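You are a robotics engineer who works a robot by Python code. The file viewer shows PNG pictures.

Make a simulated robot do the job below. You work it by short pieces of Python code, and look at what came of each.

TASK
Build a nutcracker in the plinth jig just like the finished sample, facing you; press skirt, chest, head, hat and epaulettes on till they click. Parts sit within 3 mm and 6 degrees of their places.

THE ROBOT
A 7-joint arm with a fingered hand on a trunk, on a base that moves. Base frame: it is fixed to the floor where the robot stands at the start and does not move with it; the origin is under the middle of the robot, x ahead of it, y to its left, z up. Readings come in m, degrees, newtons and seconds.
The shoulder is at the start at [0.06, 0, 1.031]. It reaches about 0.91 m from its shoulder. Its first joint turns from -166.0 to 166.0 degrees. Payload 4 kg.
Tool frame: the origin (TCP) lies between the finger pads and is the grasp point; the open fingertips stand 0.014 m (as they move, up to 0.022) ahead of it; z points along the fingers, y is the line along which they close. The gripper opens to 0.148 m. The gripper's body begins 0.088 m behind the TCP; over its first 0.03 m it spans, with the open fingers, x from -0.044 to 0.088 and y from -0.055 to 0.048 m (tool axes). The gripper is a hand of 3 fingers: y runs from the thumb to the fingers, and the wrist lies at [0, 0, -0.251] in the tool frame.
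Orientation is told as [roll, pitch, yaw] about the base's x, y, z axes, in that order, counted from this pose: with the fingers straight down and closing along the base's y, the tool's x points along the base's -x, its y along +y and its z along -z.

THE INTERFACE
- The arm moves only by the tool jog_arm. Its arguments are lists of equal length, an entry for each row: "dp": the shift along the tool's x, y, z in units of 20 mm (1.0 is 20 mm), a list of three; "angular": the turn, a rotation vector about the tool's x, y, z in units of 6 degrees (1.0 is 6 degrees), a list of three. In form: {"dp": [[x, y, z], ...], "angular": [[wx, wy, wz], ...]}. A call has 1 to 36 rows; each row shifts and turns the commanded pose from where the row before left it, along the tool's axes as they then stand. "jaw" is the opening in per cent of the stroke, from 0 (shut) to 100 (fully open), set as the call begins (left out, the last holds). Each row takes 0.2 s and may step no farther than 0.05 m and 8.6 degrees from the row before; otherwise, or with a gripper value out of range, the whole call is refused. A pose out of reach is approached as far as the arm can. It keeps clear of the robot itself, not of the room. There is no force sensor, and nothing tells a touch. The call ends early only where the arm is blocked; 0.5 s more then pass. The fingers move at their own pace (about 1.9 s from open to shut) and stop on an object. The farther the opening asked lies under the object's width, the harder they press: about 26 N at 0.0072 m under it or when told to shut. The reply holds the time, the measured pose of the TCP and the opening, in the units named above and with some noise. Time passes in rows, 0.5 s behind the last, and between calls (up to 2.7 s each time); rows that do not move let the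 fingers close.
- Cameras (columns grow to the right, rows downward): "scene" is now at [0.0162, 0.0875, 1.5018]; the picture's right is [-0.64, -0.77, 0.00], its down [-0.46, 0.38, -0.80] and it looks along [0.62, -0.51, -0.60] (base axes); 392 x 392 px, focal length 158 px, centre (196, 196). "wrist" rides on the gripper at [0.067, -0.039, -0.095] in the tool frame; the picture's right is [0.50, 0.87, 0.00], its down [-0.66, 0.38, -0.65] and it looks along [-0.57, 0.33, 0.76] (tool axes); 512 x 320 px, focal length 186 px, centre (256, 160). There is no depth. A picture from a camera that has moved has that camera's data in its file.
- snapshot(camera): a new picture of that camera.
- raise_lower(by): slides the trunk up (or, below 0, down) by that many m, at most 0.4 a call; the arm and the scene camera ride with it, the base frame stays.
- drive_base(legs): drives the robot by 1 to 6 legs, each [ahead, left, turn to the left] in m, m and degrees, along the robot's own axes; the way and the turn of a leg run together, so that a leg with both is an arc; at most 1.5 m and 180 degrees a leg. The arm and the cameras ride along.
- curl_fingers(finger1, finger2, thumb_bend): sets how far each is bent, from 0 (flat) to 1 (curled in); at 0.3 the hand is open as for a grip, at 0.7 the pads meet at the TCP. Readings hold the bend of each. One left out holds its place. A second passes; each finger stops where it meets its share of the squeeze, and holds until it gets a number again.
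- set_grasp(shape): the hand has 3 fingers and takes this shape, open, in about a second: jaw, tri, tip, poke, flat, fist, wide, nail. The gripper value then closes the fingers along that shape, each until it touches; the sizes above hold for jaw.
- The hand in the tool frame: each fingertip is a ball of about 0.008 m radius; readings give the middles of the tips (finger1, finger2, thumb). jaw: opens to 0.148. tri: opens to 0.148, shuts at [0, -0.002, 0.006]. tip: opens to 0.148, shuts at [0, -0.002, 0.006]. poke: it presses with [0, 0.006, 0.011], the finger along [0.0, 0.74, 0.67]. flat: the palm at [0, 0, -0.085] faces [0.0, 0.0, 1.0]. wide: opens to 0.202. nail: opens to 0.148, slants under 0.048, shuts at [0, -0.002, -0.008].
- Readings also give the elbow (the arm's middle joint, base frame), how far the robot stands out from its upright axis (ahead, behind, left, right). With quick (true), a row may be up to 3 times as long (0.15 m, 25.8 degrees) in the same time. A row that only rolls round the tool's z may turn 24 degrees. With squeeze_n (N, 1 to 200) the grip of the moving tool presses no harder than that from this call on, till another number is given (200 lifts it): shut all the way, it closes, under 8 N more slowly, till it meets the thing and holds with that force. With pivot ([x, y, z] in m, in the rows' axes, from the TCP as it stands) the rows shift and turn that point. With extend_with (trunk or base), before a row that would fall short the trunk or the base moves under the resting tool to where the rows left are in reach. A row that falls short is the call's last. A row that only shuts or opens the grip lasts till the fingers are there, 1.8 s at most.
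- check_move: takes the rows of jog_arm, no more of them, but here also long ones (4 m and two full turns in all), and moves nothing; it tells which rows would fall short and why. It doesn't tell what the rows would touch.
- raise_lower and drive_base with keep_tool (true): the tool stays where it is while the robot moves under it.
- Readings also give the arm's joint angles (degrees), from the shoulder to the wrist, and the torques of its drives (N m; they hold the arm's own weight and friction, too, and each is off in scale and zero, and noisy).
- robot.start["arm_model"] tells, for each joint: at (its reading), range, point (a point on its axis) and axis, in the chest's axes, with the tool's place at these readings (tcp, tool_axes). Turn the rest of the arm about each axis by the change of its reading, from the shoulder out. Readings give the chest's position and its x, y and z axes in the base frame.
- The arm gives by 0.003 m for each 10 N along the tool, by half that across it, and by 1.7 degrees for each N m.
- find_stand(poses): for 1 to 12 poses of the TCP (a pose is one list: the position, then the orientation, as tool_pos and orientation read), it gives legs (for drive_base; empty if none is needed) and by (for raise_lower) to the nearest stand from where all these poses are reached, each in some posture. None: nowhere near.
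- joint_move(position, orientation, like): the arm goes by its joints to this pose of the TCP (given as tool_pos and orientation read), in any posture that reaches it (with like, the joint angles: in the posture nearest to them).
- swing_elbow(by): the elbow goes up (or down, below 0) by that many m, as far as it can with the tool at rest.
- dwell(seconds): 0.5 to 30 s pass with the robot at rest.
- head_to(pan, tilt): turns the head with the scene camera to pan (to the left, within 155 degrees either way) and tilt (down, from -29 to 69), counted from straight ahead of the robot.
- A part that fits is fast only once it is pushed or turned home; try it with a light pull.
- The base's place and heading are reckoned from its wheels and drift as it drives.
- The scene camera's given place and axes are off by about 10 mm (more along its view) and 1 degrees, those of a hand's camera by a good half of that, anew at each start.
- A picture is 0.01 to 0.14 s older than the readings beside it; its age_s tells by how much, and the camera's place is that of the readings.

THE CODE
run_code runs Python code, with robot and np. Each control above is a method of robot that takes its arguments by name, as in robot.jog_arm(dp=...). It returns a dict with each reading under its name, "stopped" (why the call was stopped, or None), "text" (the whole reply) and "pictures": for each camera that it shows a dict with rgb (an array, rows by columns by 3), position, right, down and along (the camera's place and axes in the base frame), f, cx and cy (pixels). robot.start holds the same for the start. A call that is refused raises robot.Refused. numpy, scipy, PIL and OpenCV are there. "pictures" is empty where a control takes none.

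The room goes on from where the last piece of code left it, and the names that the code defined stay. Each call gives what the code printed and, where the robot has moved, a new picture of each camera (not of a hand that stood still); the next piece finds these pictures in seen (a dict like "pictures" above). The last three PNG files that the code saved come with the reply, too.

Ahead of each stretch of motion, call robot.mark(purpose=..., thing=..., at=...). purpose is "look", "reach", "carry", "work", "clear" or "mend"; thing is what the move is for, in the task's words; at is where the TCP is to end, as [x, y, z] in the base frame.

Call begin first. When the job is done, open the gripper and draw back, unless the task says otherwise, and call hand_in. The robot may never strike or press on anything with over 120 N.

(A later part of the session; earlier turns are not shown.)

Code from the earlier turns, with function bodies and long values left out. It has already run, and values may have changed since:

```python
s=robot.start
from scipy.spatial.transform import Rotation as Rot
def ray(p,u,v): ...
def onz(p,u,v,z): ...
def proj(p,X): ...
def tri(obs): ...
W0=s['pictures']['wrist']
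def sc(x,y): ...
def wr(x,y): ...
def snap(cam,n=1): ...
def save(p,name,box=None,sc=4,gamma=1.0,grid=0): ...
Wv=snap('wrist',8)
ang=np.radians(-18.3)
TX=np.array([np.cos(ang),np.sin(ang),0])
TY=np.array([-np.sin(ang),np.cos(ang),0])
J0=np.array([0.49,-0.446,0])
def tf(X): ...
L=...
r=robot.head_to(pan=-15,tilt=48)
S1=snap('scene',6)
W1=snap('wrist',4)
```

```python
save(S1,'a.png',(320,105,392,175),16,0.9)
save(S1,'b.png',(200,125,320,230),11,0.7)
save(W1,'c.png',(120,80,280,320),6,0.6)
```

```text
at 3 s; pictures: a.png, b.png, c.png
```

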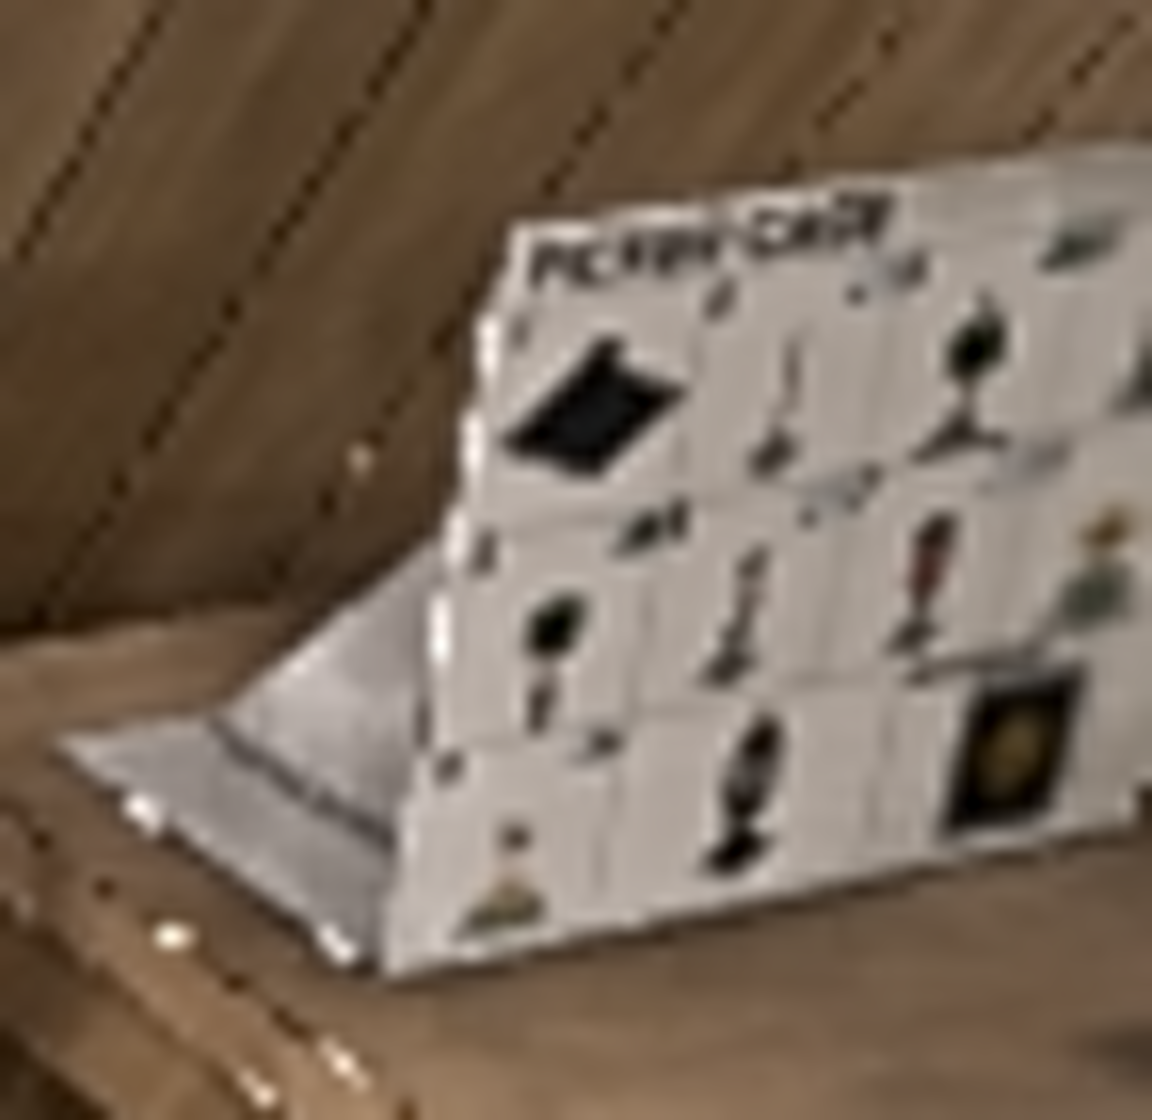

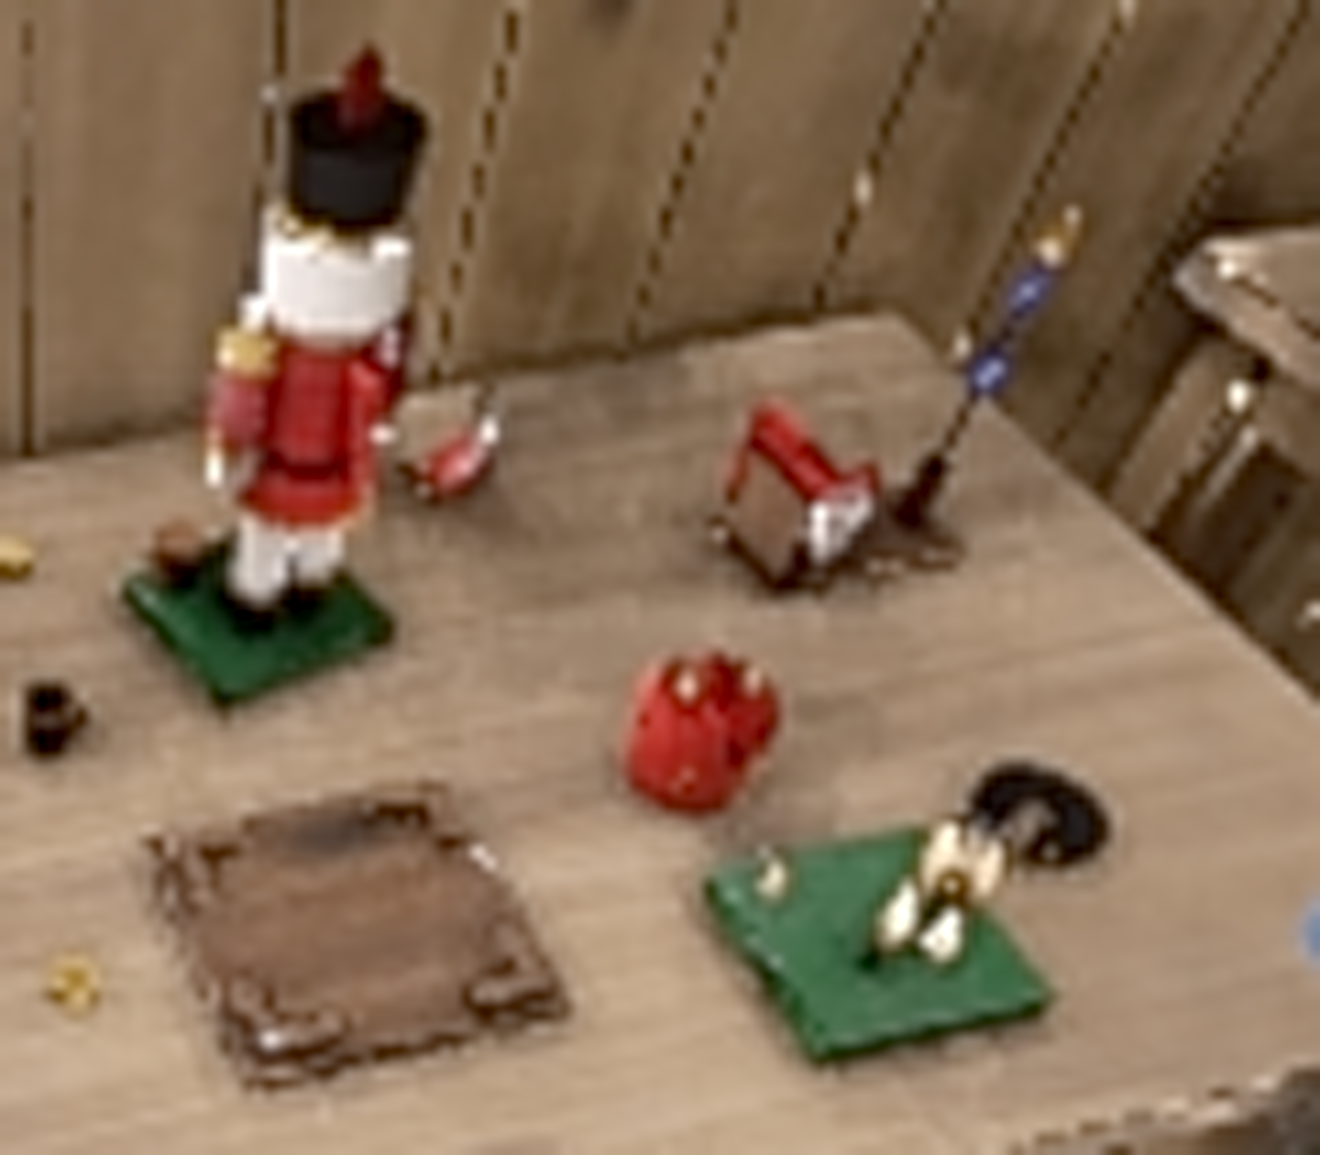

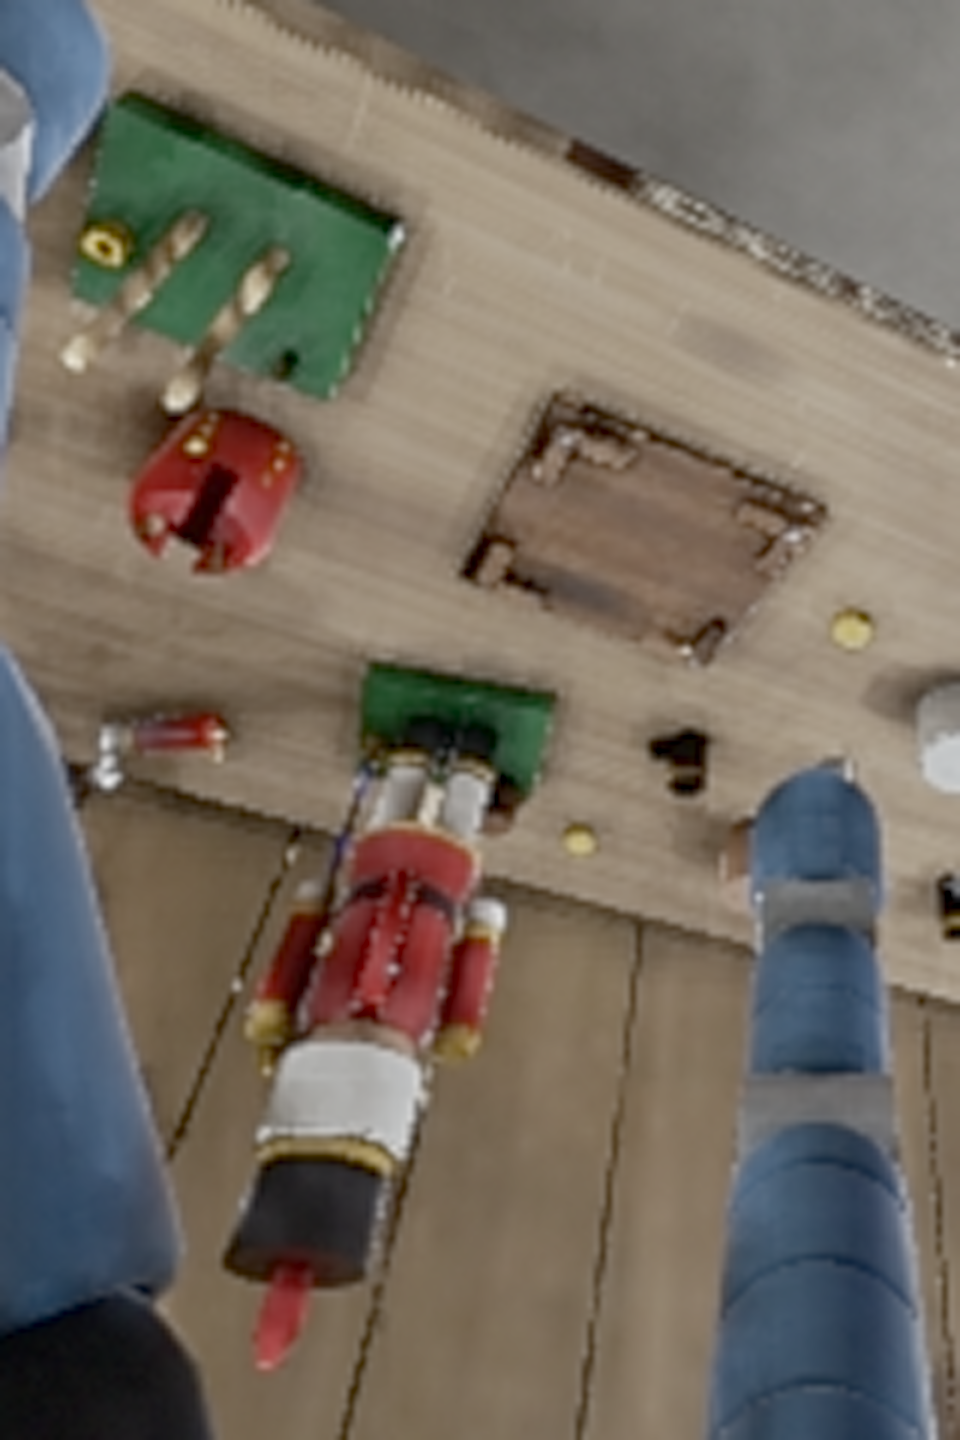

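```python
from scipy.optimize import least_squares
from scipy.spatial.transform import Slerp
R0=np.diag([-1.,1,-1])
def ori2R(o): return Rot.from_euler('xyz',o,degrees=True).as_matrix()@R0
def R2ori(R): return Rot.from_matrix(R@R0.T).as_euler('xyz',degrees=True)
def Rz(a): return Rot.from_euler('z',a,degrees=True).as_matrix()
def Ry(a): return Rot.from_euler('y',a,degrees=True).as_matrix()
def Rx(a): return Rot.from_euler('x',a,degrees=True).as_matrix()
def camR(p): return np.stack([p['right'],p['down'],p['along']],1)
rr=robot.snapshot(camera='wrist'); print(rr.keys())
for i in range(3):
    q=robot.snapshot(camera='wrist')['pictures']['wrist']; print(q['position'],q['along'],q['age_s'])
Rt=ori2R(r['orientation']); print(Rt.T@(W1['position']-r['tool_pos']), Rt.T@camR(W1))
Rt=ori2R(s['orientation']); print(Rt.T@(W0['position']-s['tool_pos']), Rt.T@camR(W0))
def s1(x,y): return (S1,200+x/11,125+y/11)
def w1(x,y): return (W1,120+x/6,80+y/6)
for n,a,b in [('pl nearL',(818,1048),(400,238)),('pl nearR',(1050,992),(122,105)),('pl farL',(708,878),(330,398)),('socket',(955,885),(103,245)),('dowelL',(940,835),(175,400)),('dowelR',(990,850),(75,355)),('jig nl',(245,1088),(828,512)),('jig nr',(572,1010),(555,395)),('jig fr',(445,785),(462,575)),('jig fl',(145,838),(705,662)),('ep1',(72,982),(852,630)),('plume',(368,45),(263,1365)),('smp nl',(228,695),(555,700)),('smp nr',(393,625),(367,668))]:
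    X,e=tri([s1(*a),w1(*b)]); print(n,X,tf(X),e)
for n,u,v in [('carr',222,262)]: 
    for z in (0.84,0.87): X=onz(S1,u,v,z); print(n,z,tf(X))
print('robot',tf(np.array([0.1024,-0.1025,0])))
print('edge',tf(onz(S1,122,272,0.778)),tf(onz(S1,347,216,0.778)),tf(onz(W1,380,190,0.778)),tf(onz(W1,100,48,0.778)))
```

```text
dict_keys(['stopped', 'text', 'taken', 'pictures'])
[ 0.0519 -0.4329  1.2258] [ 0.64    0.1336 -0.7567] 0.041
[ 0.0519 -0.4329  1.2258] [ 0.64    0.1336 -0.7567] 0.041
[ 0.0519 -0.4329  1.2258] [ 0.64    0.1336 -0.7567] 0.041
[ 0.0656 -0.0382 -0.0947] [[ 0.5006 -0.6537 -0.5676]
 [ 0.8656  0.3781  0.3281]
 [ 0.0001 -0.6556  0.7551]]
[ 0.0657 -0.0382 -0.0955] [[ 0.5011 -0.656  -0.5644]
 [ 0.8654  0.3775  0.3297]
 [-0.0032 -0.6536  0.7568]]
pl nearL [ 0.3171 -0.5598  0.8059] [-0.1285 -0.1623  0.8059] [array([0., 1.]), array([-1.3,  1.6])]
pl nearR [ 0.2731 -0.6559  0.8237] [-0.1401 -0.2674  0.8237] [array([0. , 1.5]), array([-2.3,  2.5])]
pl farL [ 0.413  -0.5967  0.8036] [-0.0258 -0.1673  0.8036] [array([-0.1,  1.1]), array([-1.5,  1.6])]
socket [ 0.3375 -0.6761  0.8213] [-0.0725 -0.2664  0.8213] [array([-0.2,  1.3]), array([-2.2,  2.1])]
dowelL [ 0.3394 -0.6127  0.903 ] [-0.0907 -0.2056  0.903 ] [array([-0.2,  0.8]), array([-1.4,  1.3])]
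dowelR [ 0.3299 -0.646   0.8901] [-0.0892 -0.2402  0.8901] [array([ 0.1, -0.5]), array([ 1. , -0.8])]
jig nl [ 0.4591 -0.3432  0.7741] [-0.0616  0.0879  0.7741] [array([-0. ,  0.6]), array([-0.6,  0.8])]
jig nr [ 0.3998 -0.4935  0.7887] [-0.0707 -0.0734  0.7887] [array([-0. ,  0.9]), array([-1.1,  1.3])]
jig fr [ 0.5355 -0.5384  0.7927] [ 0.0723 -0.0734  0.7927] [array([-0.2,  1.2]), array([-1.5,  1.7])]
jig fl [ 0.6039 -0.3933  0.7747] [0.0916 0.0859 0.7747] [array([-0.1,  1.3]), array([-1.2,  1.6])]
ep1 [ 0.552  -0.309   0.7747] [0.0158 0.1496 0.7747] [array([-0. ,  0.9]), array([-0.8,  1. ])]
plume [ 0.6988 -0.5491  1.12  ] [ 0.2306 -0.0323  1.12  ] [array([-1.1,  2.4]), array([-3.7,  5. ])]
smp nl [ 0.6504 -0.4842  0.7874] [0.1643 0.0141 0.7874] [array([-0.3,  1.8]), array([-1.9,  2.4])]
smp nr [ 0.6431 -0.6001  0.7872] [ 0.1937 -0.0983  0.7872] [array([-0.4,  1.8]), array([-2.3,  2.5])]
carr 0.84 [-0.2594  0.1745  0.84  ]
carr 0.87 [-0.2683  0.1818  0.87  ]
robot [-0.4759  0.2044  0.    ]
edge [-0.172   0.5795  0.778 ] [-0.1859 -0.5808  0.778 ] [-0.1887  0.5375  0.778 ] [-0.189  -0.3687  0.778 ]
at 3 s; pictures: none, as the robot has not moved
```

```python
AM=s['arm_model']; AQ=np.array(AM['at']); AP=np.array(AM['point']); AA=np.array(AM['axis']); AA/=np.linalg.norm(AA,axis=1)[:,None]; ARG=np.array(AM['range'])
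def fk(q):
    R=np.eye(3); t=np.zeros(3); pts=[]
    for i in range(7):
        pts.append(R@AP[i]+t)
        Ri=Rot.from_rotvec(AA[i]*np.radians(q[i]-AQ[i])).as_matrix()
        t=t+R@(AP[i]-Ri@AP[i]); R=R@Ri
    return R@np.array(AM['tcp'])+t, R@np.array(AM['tool_axes']).T, np.array(pts)
def ik(p,R,q0,w=1e-4):
    def f(q):
        a,b,_=fk(q); return np.r_[a-p,0.2*Rot.from_matrix(b@R.T).as_rotvec(),w*np.radians(q-q0)]
    o=least_squares(f,np.clip(q0,ARG[:,0]+.1,ARG[:,1]-.1),bounds=(ARG[:,0],ARG[:,1]))
    return o.x,np.linalg.norm(o.fun[:6])
for yaw in(-90,0,90,180):
    print(yaw,ik(np.array([0.45,0,-0.25]),Rz(yaw)@R0,np.array([0,30,0,90,0,60,0.])))
for yaw in(-150,-90,0,60):
    print(yaw,ik(np.array([0.35,-0.45,-0.2]),Rz(yaw)@R0,AQ))
print(robot.check_move(dp=[[-10,0,5]],angular=[[0,0,10]]))
```

```text
-90 (array([ -0.0126,  31.2366,  -0.001 , 120.7382,  -0.0006,  28.0201,   0.01  ]), np.float64(7.443028975734067e-08))
0 (array([ 20.0277,  33.5006,  23.6466, 120.7469, -25.7992,  30.5828, -67.3786]), np.float64(1.3689472361201303e-07))
90 (array([-36.122 ,  39.9501, -43.6265, 120.7451,  46.4509,  37.6861, 140.1892]), np.float64(2.413562675110384e-07))
180 (array([-20.0467,  33.5087, -23.6496, 120.7376,  25.8007,  30.5886,  67.3915]), np.float64(1.369387167387234e-07))
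-150 (array([ 28.0965,  53.0126, -47.2094,  84.4846,  42.0084,  61.1699, -24.5943]), np.float64(1.544571655596404e-07))
-90 (array([ 32.6297,  49.6979, -38.8504,  84.4921,  34.3264,  58.0577, -80.0126]), np.float64(9.718001569616623e-08))
0 (array([ -83.1637,  -69.5216, -105.8494,   84.5076,  -67.5258,   77.2157, -107.7589]), np.float64(1.0531183894632116e-07))
60 (array([ -82.35  ,  -72.6366, -101.9337,   84.5024,  -71.3024,   80.3309, -166.5708]), np.float64(1.1221493019755876e-07))
{'stopped': None, 'text': 'every row is in reach\nfingertips at the last pose, as now bent (base frame): [[0.343, -0.402, 1.025], [0.372, -0.541, 1.025], [0.237, -0.496, 1.025]]', 'every row is in reach': '', 'fingertips at the last pose, as now bent (base frame)': [[0.343, -0.402, 1.025], [0.372, -0.541, 1.025], [0.237, -0.496, 1.025]], 'pictures': {}}
at 3 s; pictures: scene, wrist
```

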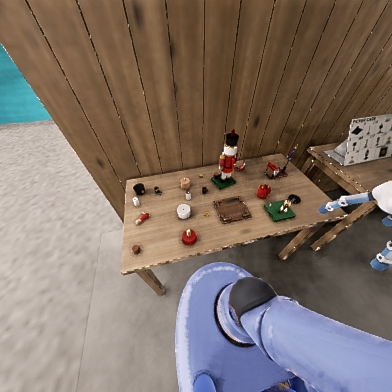

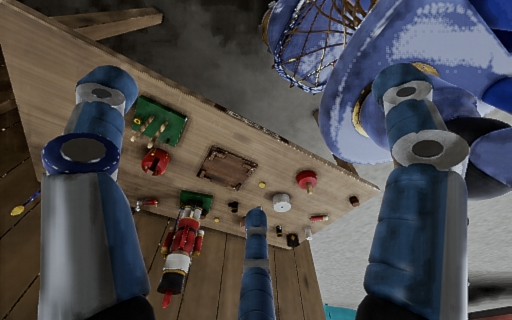

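```python
# frames: odom -> table
FR={'ang':-18.3,'o':J0.copy()}
def toT(p): return Rz(-FR['ang'])@(np.asarray(p,float)-FR['o'])
def toB(p): return Rz(FR['ang'])@np.asarray(p,float)+FR['o']
def RT(R): return Rz(-FR['ang'])@R
def RB(R): return Rz(FR['ang'])@R
def Rphi(phi): return Rz(phi-30)@R0     # tool straight down, camera looking along azimuth phi (table frame)
def phiof(R): return R2ori(R)[2]+30
ST={}
def upd(r,cmd=None):
    ST['r']=r; ST['pB']=np.array(r['tool_pos']); ST['RB']=ori2R(r['orientation'])
    if cmd is None: ST['cp'],ST['cR']=ST['pB'].copy(),ST['RB'].copy()
    else: ST['cp'],ST['cR']=cmd
def here(): return toT(ST['pB']),RT(ST['RB'])
def cmdT(): return toT(ST['cp']),RT(ST['cR'])
def show():
    r=ST['r'];p,R=here();c,cR=cmdT()
    print('t',r['time_s'],'T',p,'rpy',np.round(R2ori(R),1),'phi',round(phiof(R),1),'err mm',np.round((p-c)*1e3,1),'deg',np.round(np.degrees(Rot.from_matrix(R@cR.T).as_rotvec()),2),'w',r['grip_width'],'stop',r['stopped'])
    print('  q',r['joint angles'],'tau',r['joint torques'],'bend',r['bend'])
def plan(way,v=0.035,w=8.0,wz=16.0,blend=0.03,start=None,ease=True):
    p,R=cmdT() if start is None else start
    Ps=[p]+[np.array(a,float) for a,b in way]; Rs=[R]
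    for a,b in way: Rs.append(Rs[-1] if b is None else (Rphi(b) if np.isscalar(b) else b))
    DP=[];DR=[];cost=[]
    for i in range(len(way)):
        rv=Rot.from_matrix(Rs[i].T@Rs[i+1]).as_rotvec()
        c=max(np.linalg.norm(Ps[i+1]-Ps[i])/v,np.degrees(np.linalg.norm(rv))/w,1e-3); cost.append(c)
    cs=np.r_[0,np.cumsum(cost)]
    sl=Slerp(cs,Rot.from_matrix(np.array(Rs)))
    Ps=np.array(Ps)
    def at(t):
        h=min(blend/v,t,cs[-1]-t)
        ts=np.clip(t+np.linspace(-h,h,9),0,cs[-1])
        return np.array([np.interp(ts,cs,Ps[:,k]).mean() for k in range(3)]), sl(ts).mean().as_matrix()
    if ease:
        n=int(np.ceil(cs[-1]+1.5)); sp=np.ones(n)
        if n>2: sp[0]=0.55; sp[-1]=0.3; sp[-2]=0.7
    else:
        n=int(np.ceil(cs[-1])); sp=np.ones(n)
    ts=np.cumsum(sp)/sp.sum()*cs[-1]
    return [at(min(t,cs[-1])) for t in ts]
def rows(poses,start=None):
    p,R=cmdT() if start is None else start
    dp=[];an=[]
    for a,b in poses:
        dp.append((R.T@(a-p)/0.02).tolist()); an.append((np.degrees(Rot.from_matrix(R.T@b).as_rotvec())/6).tolist()); p,R=a,b
    return dp,an
def run(poses,quiet=False,**kw):
    for i in range(0,len(poses),36):
        ch=poses[i:i+36]; dp,an=rows(ch)
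        r=robot.jog_arm(dp=dp,angular=an,**kw)
        upd(r,(toB(ch[-1][0]),RB(ch[-1][1])))
        if r['stopped']:
            print('STOPPED',r['stopped']); print(r['text']); upd(r); break
    if not quiet: show()
    return r
def chk(poses,start=None):
    ch=poses if len(poses)<=36 else [poses[i] for i in np.unique(np.linspace(0,len(poses)-1,36).astype(int))]
    dp,an=rows(ch); t=robot.check_move(dp=dp,angular=an)['text']; return t.split('\nfingertips')[0]
def go(way,v=0.035,w=8.0,blend=0.03,check=True,ease=True,**kw):
    ps=plan(way,v,w,blend=blend,ease=ease)
    if check:
        t=chk(ps)
        if not t.startswith('every row is in reach'):
            print('CHECK:',t); raise RuntimeError('not in reach')
    return run(ps,**kw)
def mark(purpose,thing,at): robot.mark(purpose=purpose,thing=thing,at=[round(float(x),4) for x in toB(at)])
V={}
def view(name,n=4):
    p=snap('wrist',n)
    V[name]={'raw':p,'rgb':p['rgb'][::-1,::-1].copy(),'pB':ST['pB'].copy(),'RB':ST['RB'].copy(),'cp':ST['cp'].copy(),'cR':ST['cR'].copy(),'FR':dict(FR),'r':{k:v for k,v in ST['r'].items() if k!='pictures'}}
    Rt=ST['RB']; print(name,'mount',Rt.T@(p['position']-ST['pB']),np.round(np.degrees(Rot.from_matrix(Rt.T@camR(p)).as_rotvec()),2),'| vs cmd',ST['cR'].T@(p['position']-ST['cp']),np.round(np.degrees(Rot.from_matrix(ST['cR'].T@camR(p)).as_rotvec()),2))
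    return V[name]
robot.mark(purpose='reach',thing='plinth (close up to the table)',at=[0.207,-0.444,1.21])
r=robot.raise_lower(by=0.08); print(r['text'])
r=robot.drive_base(legs=[[0.085,0,0]]); print(r['text'])
upd(r); show(); view('a0')
S2=snap('scene',6)
save(S2,'a.png',(100,110,392,330),5,0.8,grid=20)
save(V['a0'],'b.png',None,3,0.7,grid=20)
```

```text
time_s: 4.6
tool_pos: [0.1262, -0.4165, 1.2105]
orientation: [-0.1, 0.1, -18.2]
grip_width: 0.1478
shape: jaw
bend: [0.3, 0.3, 0.3]
fingertips: [[0.0718, 0.0406, 0.0052], [-0.0705, 0.0409, 0.0064], [0.0, -0.0818, 0.0059]]
joint angles: [-6.9, -30.8, -55.8, 105.3, -25.1, 92.9, -136.1]
joint torques: [-0.34, 5.83, 2.35, -6.08, 0.02, 0.09, -0.06]
elbow: [0.0008, -0.1211, 1.4124]
trunk travel left (down, up): [-0.546, 0.044]
robot x, y, heading: [0.0976, -0.1058, -18.4]
stands out: [0.261, 0.316, 0.32, 0.382]
chest position: [0.1011, -0.1013, 1.112]
chest axes: [[0.9502, -0.3116, 0.0001], [0.3116, 0.9502, 0.0], [-0.0001, 0.0001, 1.0]]
head pan, tilt: [-15.0, 48.0]
time_s: 6.2
tool_pos: [0.2087, -0.444, 1.2101]
orientation: [-0.1, 0.1, -18.1]
grip_width: 0.1478
shape: jaw
bend: [0.3, 0.3, 0.3]
fingertips: [[0.0718, 0.0406, 0.0052], [-0.0705, 0.0409, 0.0064], [0.0, -0.0818, 0.0059]]
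joint angles: [-6.9, -30.8, -55.8, 105.2, -25.1, 93.0, -136.1]
joint torques: [-0.09, 4.77, 2.22, -6.0, -0.07, -0.02, -0.04]
elbow: [0.0818, -0.1463, 1.4115]
trunk travel left (down, up): [-0.547, 0.043]
robot x, y, heading: [0.1804, -0.1305, -17.9]
stands out: [0.261, 0.339, 0.32, 0.382]
chest position: [0.1833, -0.1297, 1.1113]
chest axes: [[0.9505, -0.3106, 0.0003], [0.3106, 0.9505, 0.0], [-0.0003, 0.0001, 1.0]]
head pan, tilt: [-15.0, 48.0]
t 6.2 T [-0.2677 -0.0864  1.2101] rpy [-0.1  0.1  0.2] phi 30.2 err mm [0. 0. 0.] deg [0. 0. 0.] w 0.1478 stop None
  q [-6.9, -30.8, -55.8, 105.2, -25.1, 93.0, -136.1] tau [-0.09, 4.77, 2.22, -6.0, -0.07, -0.02, -0.04] bend [0.3, 0.3, 0.3]
a0 mount [ 0.0672 -0.0381 -0.0958] [-37.02 -21.36  57.38] | vs cmd [ 0.0672 -0.0381 -0.0958] [-37.02 -21.36  57.38]
at 6 s; pictures: scene, wrist, a.png, b.png
```

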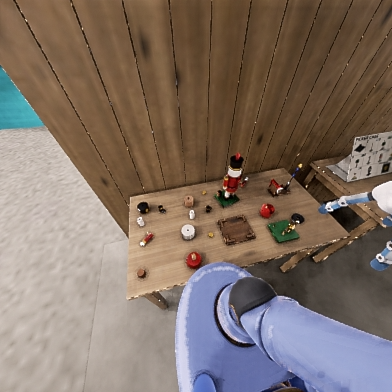

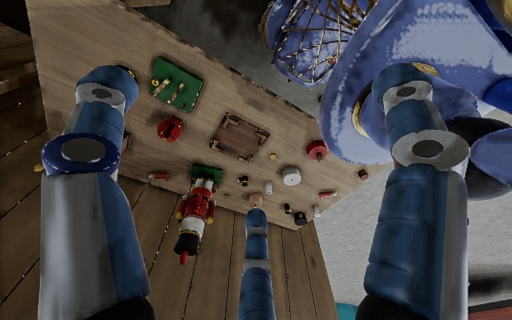

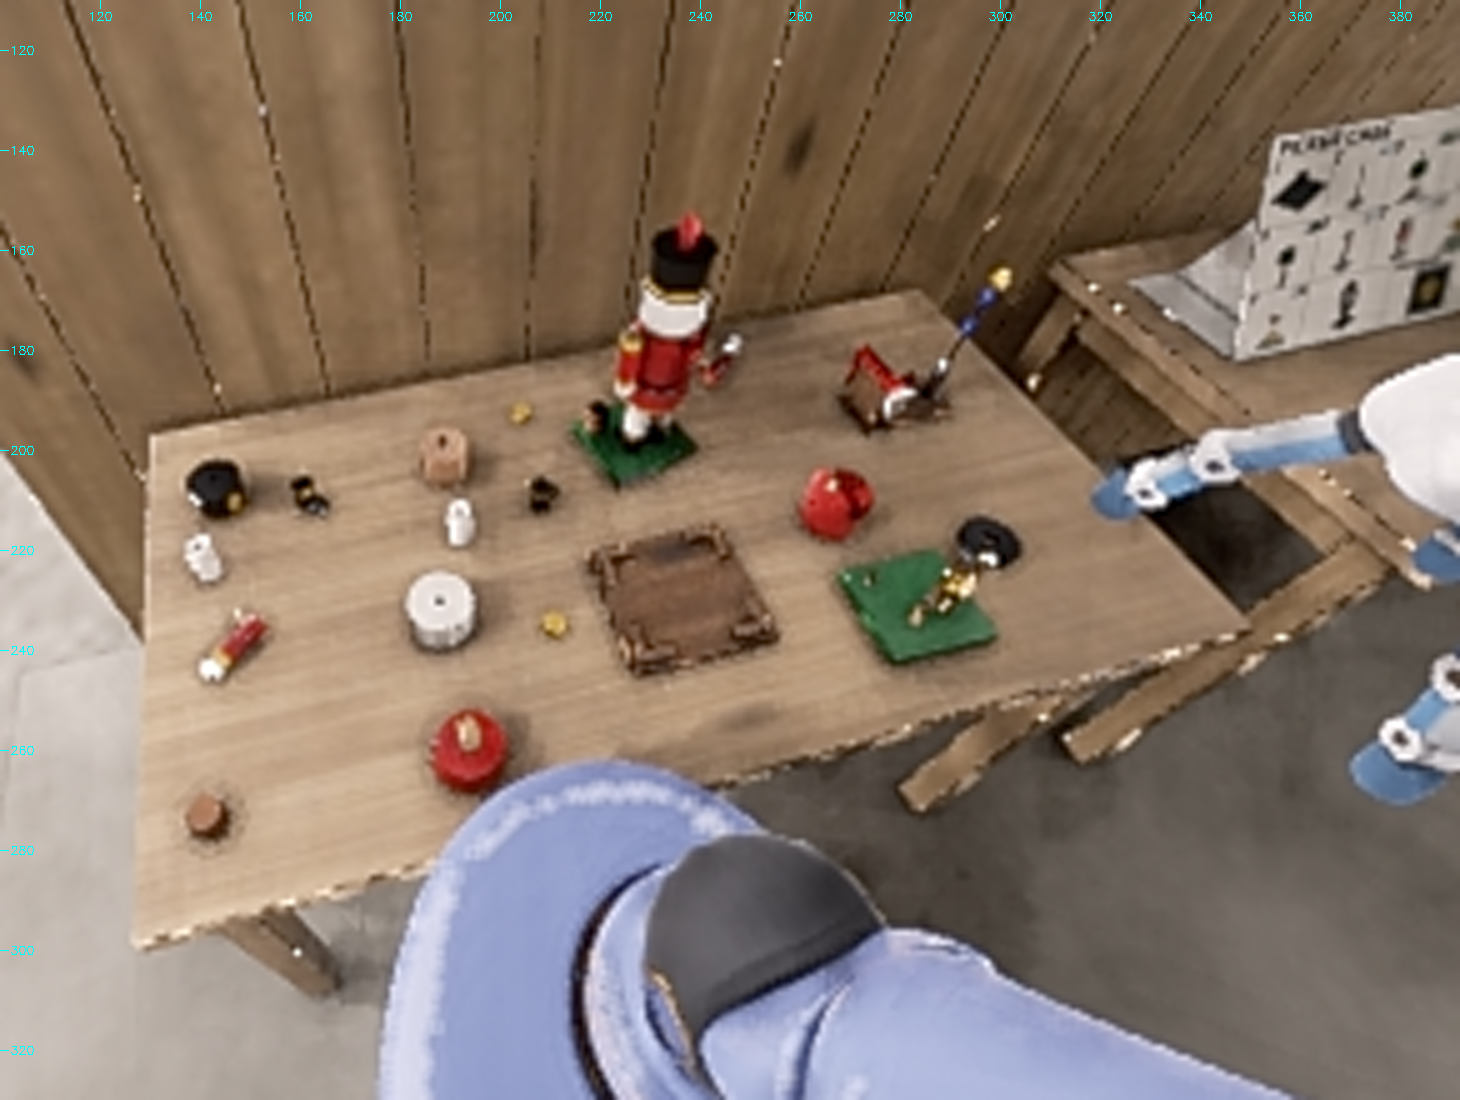

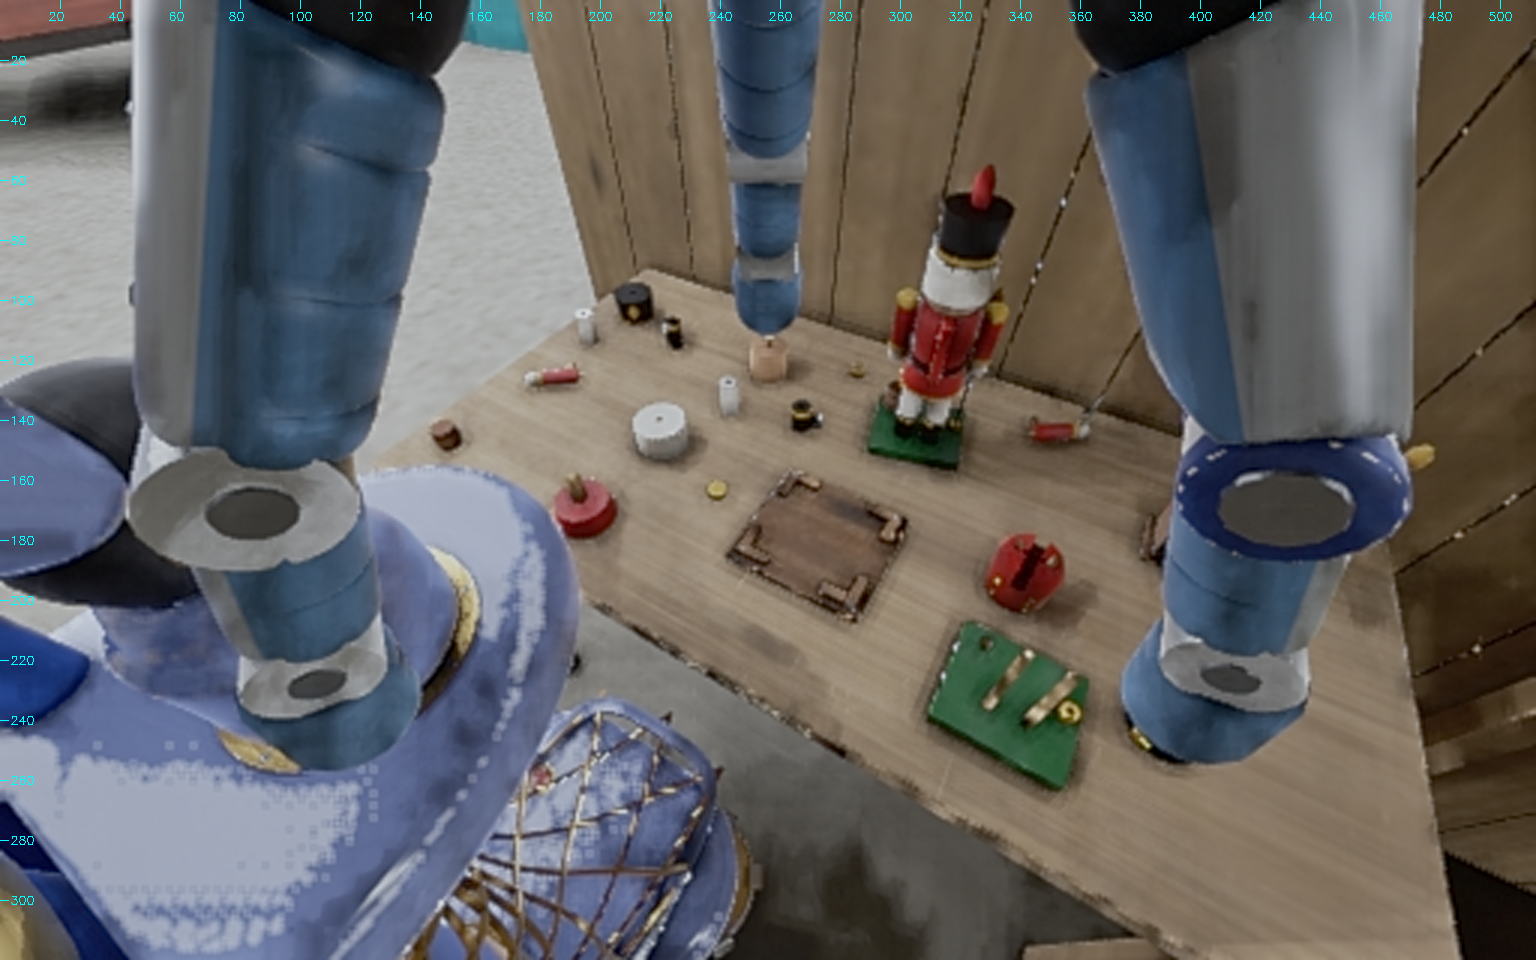

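```python
mark('reach','plinth',[-0.09,-0.205,0.88])
ps=plan([([-0.08,-0.08,1.02],5),([-0.07,-0.15,0.99],-80),([-0.09,-0.205,0.95],-160)])
print(len(ps),chk(ps))
go([([-0.08,-0.08,1.02],5)]); view('a1')
save(V['a1'],'a.png',None,3,0.7,grid=20)
```

```text
30 every row is in reach
t 8.7 T [-0.0789 -0.0768  1.0223] rpy [  0.1   0.1 -25. ] phi 5.0 err mm [1.1 3.2 2.3] deg [ 0.13  0.05 -0.  ] w 0.1478 stop None
  q [-8.3, 22.3, -67.5, 116.1, 24.5, 57.8, -136.2] tau [0.2, -11.17, -1.74, -5.36, 0.03, -0.08, -0.07] bend [0.3, 0.3, 0.3]
a1 mount [ 0.0666 -0.0377 -0.0944] [-36.89 -21.22  57.35] | vs cmd [ 0.0668 -0.0344 -0.0968] [-36.93 -21.08  57.4 ]
at 9 s; pictures: scene, wrist, a.png
```

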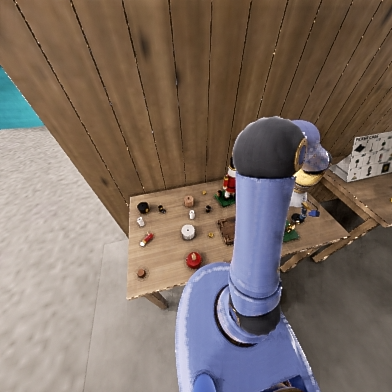

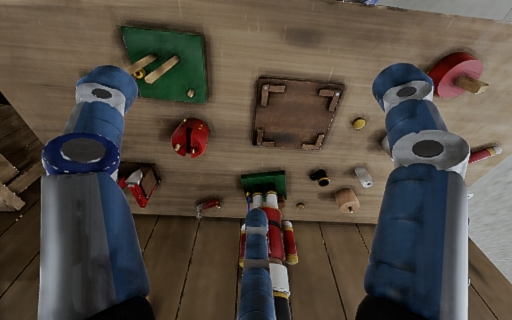

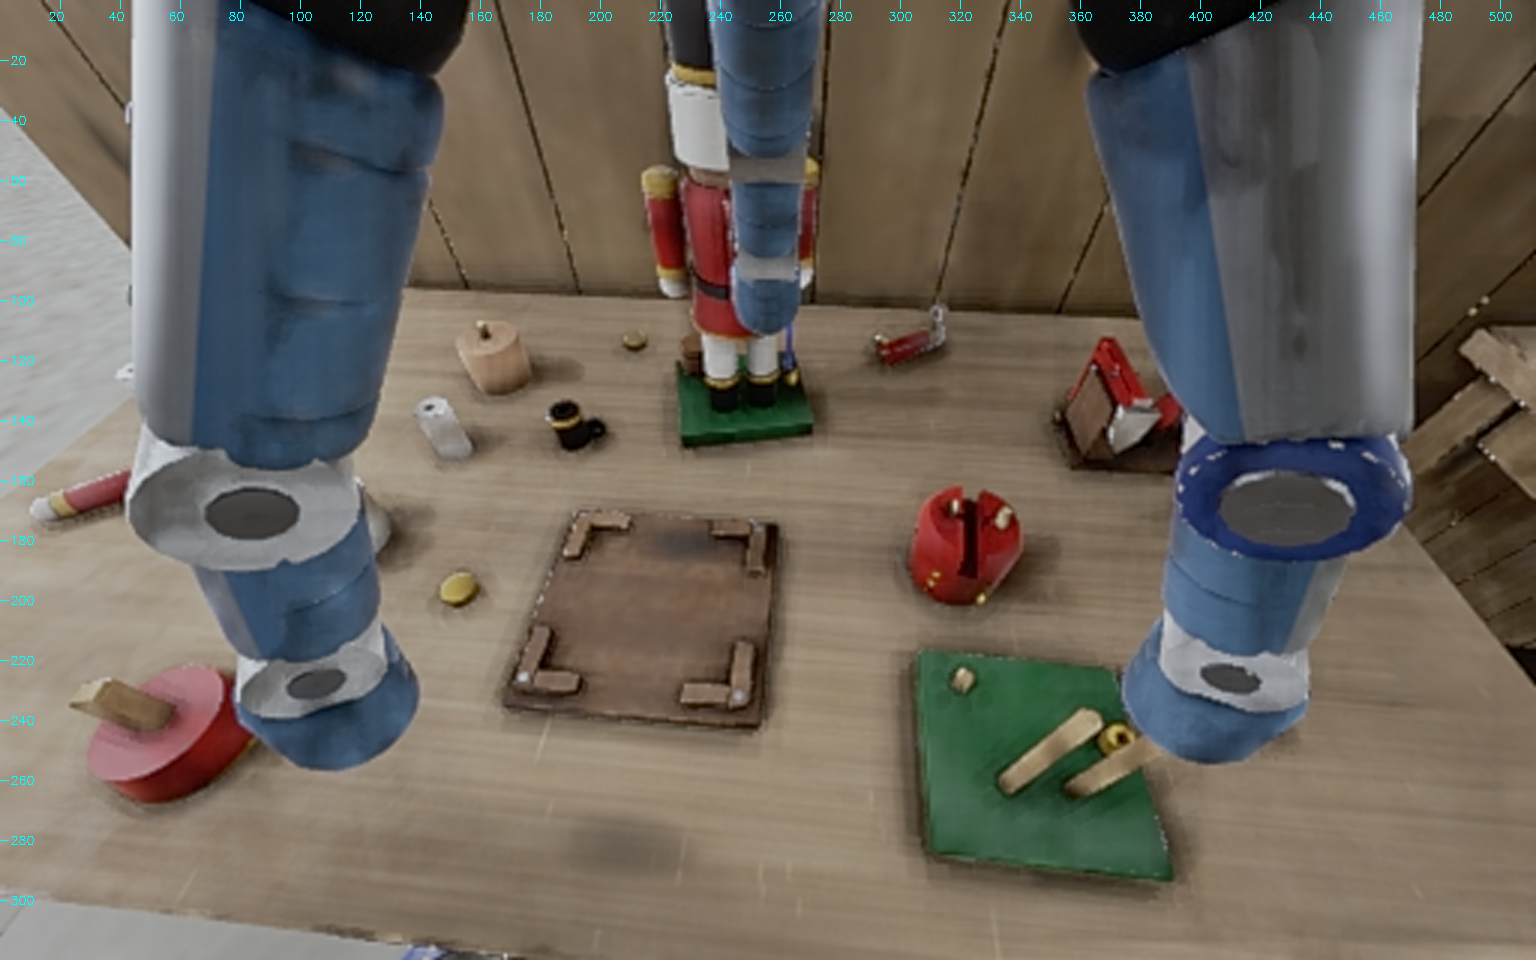

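```python
go([([-0.07,-0.15,0.99],-80)]); view('a2')
save(V['a2'],'a.png',None,3,0.7,grid=20)
go([([-0.09,-0.205,0.95],-160)]); view('a3')
save(V['a3'],'b.png',None,3,0.7,grid=20)
```

```text
t 11.6 T [-0.0694 -0.1508  0.991 ] rpy [  -0.3    0.3 -110.1] phi -80.1 err mm [ 0.6 -0.8  1. ] deg [ 0.38  0.18 -0.1 ] w 0.1478 stop None
  q [2.6, 46.3, -74.4, 104.7, 48.3, 69.1, -72.5] tau [-0.17, -17.34, -3.81, -4.19, 0.02, -0.05, -0.05] bend [0.3, 0.3, 0.3]
a2 mount [ 0.0688 -0.0392 -0.0952] [-37.03 -21.21  57.32] | vs cmd [ 0.0678 -0.0377 -0.0968] [-36.59 -21.12  57.43]
t 14.5 T [-0.0907 -0.2047  0.9499] rpy [ -0.2   0.1 170. ] phi 200.0 err mm [-0.7  0.3 -0.1] deg [ 0.18 -0.13  0.  ] w 0.1478 stop None
  q [11.4, 62.7, -79.6, 99.5, 64.3, 76.7, -5.1] tau [-0.61, -20.43, -4.73, -2.87, -0.01, -0.02, -0.07] bend [0.3, 0.3, 0.3]
a3 mount [ 0.0676 -0.0397 -0.0951] [-36.92 -21.36  57.32] | vs cmd [ 0.0667 -0.0395 -0.0953] [-36.69 -21.36  57.3 ]
at 14 s; pictures: scene, wrist, a.png, b.png
```

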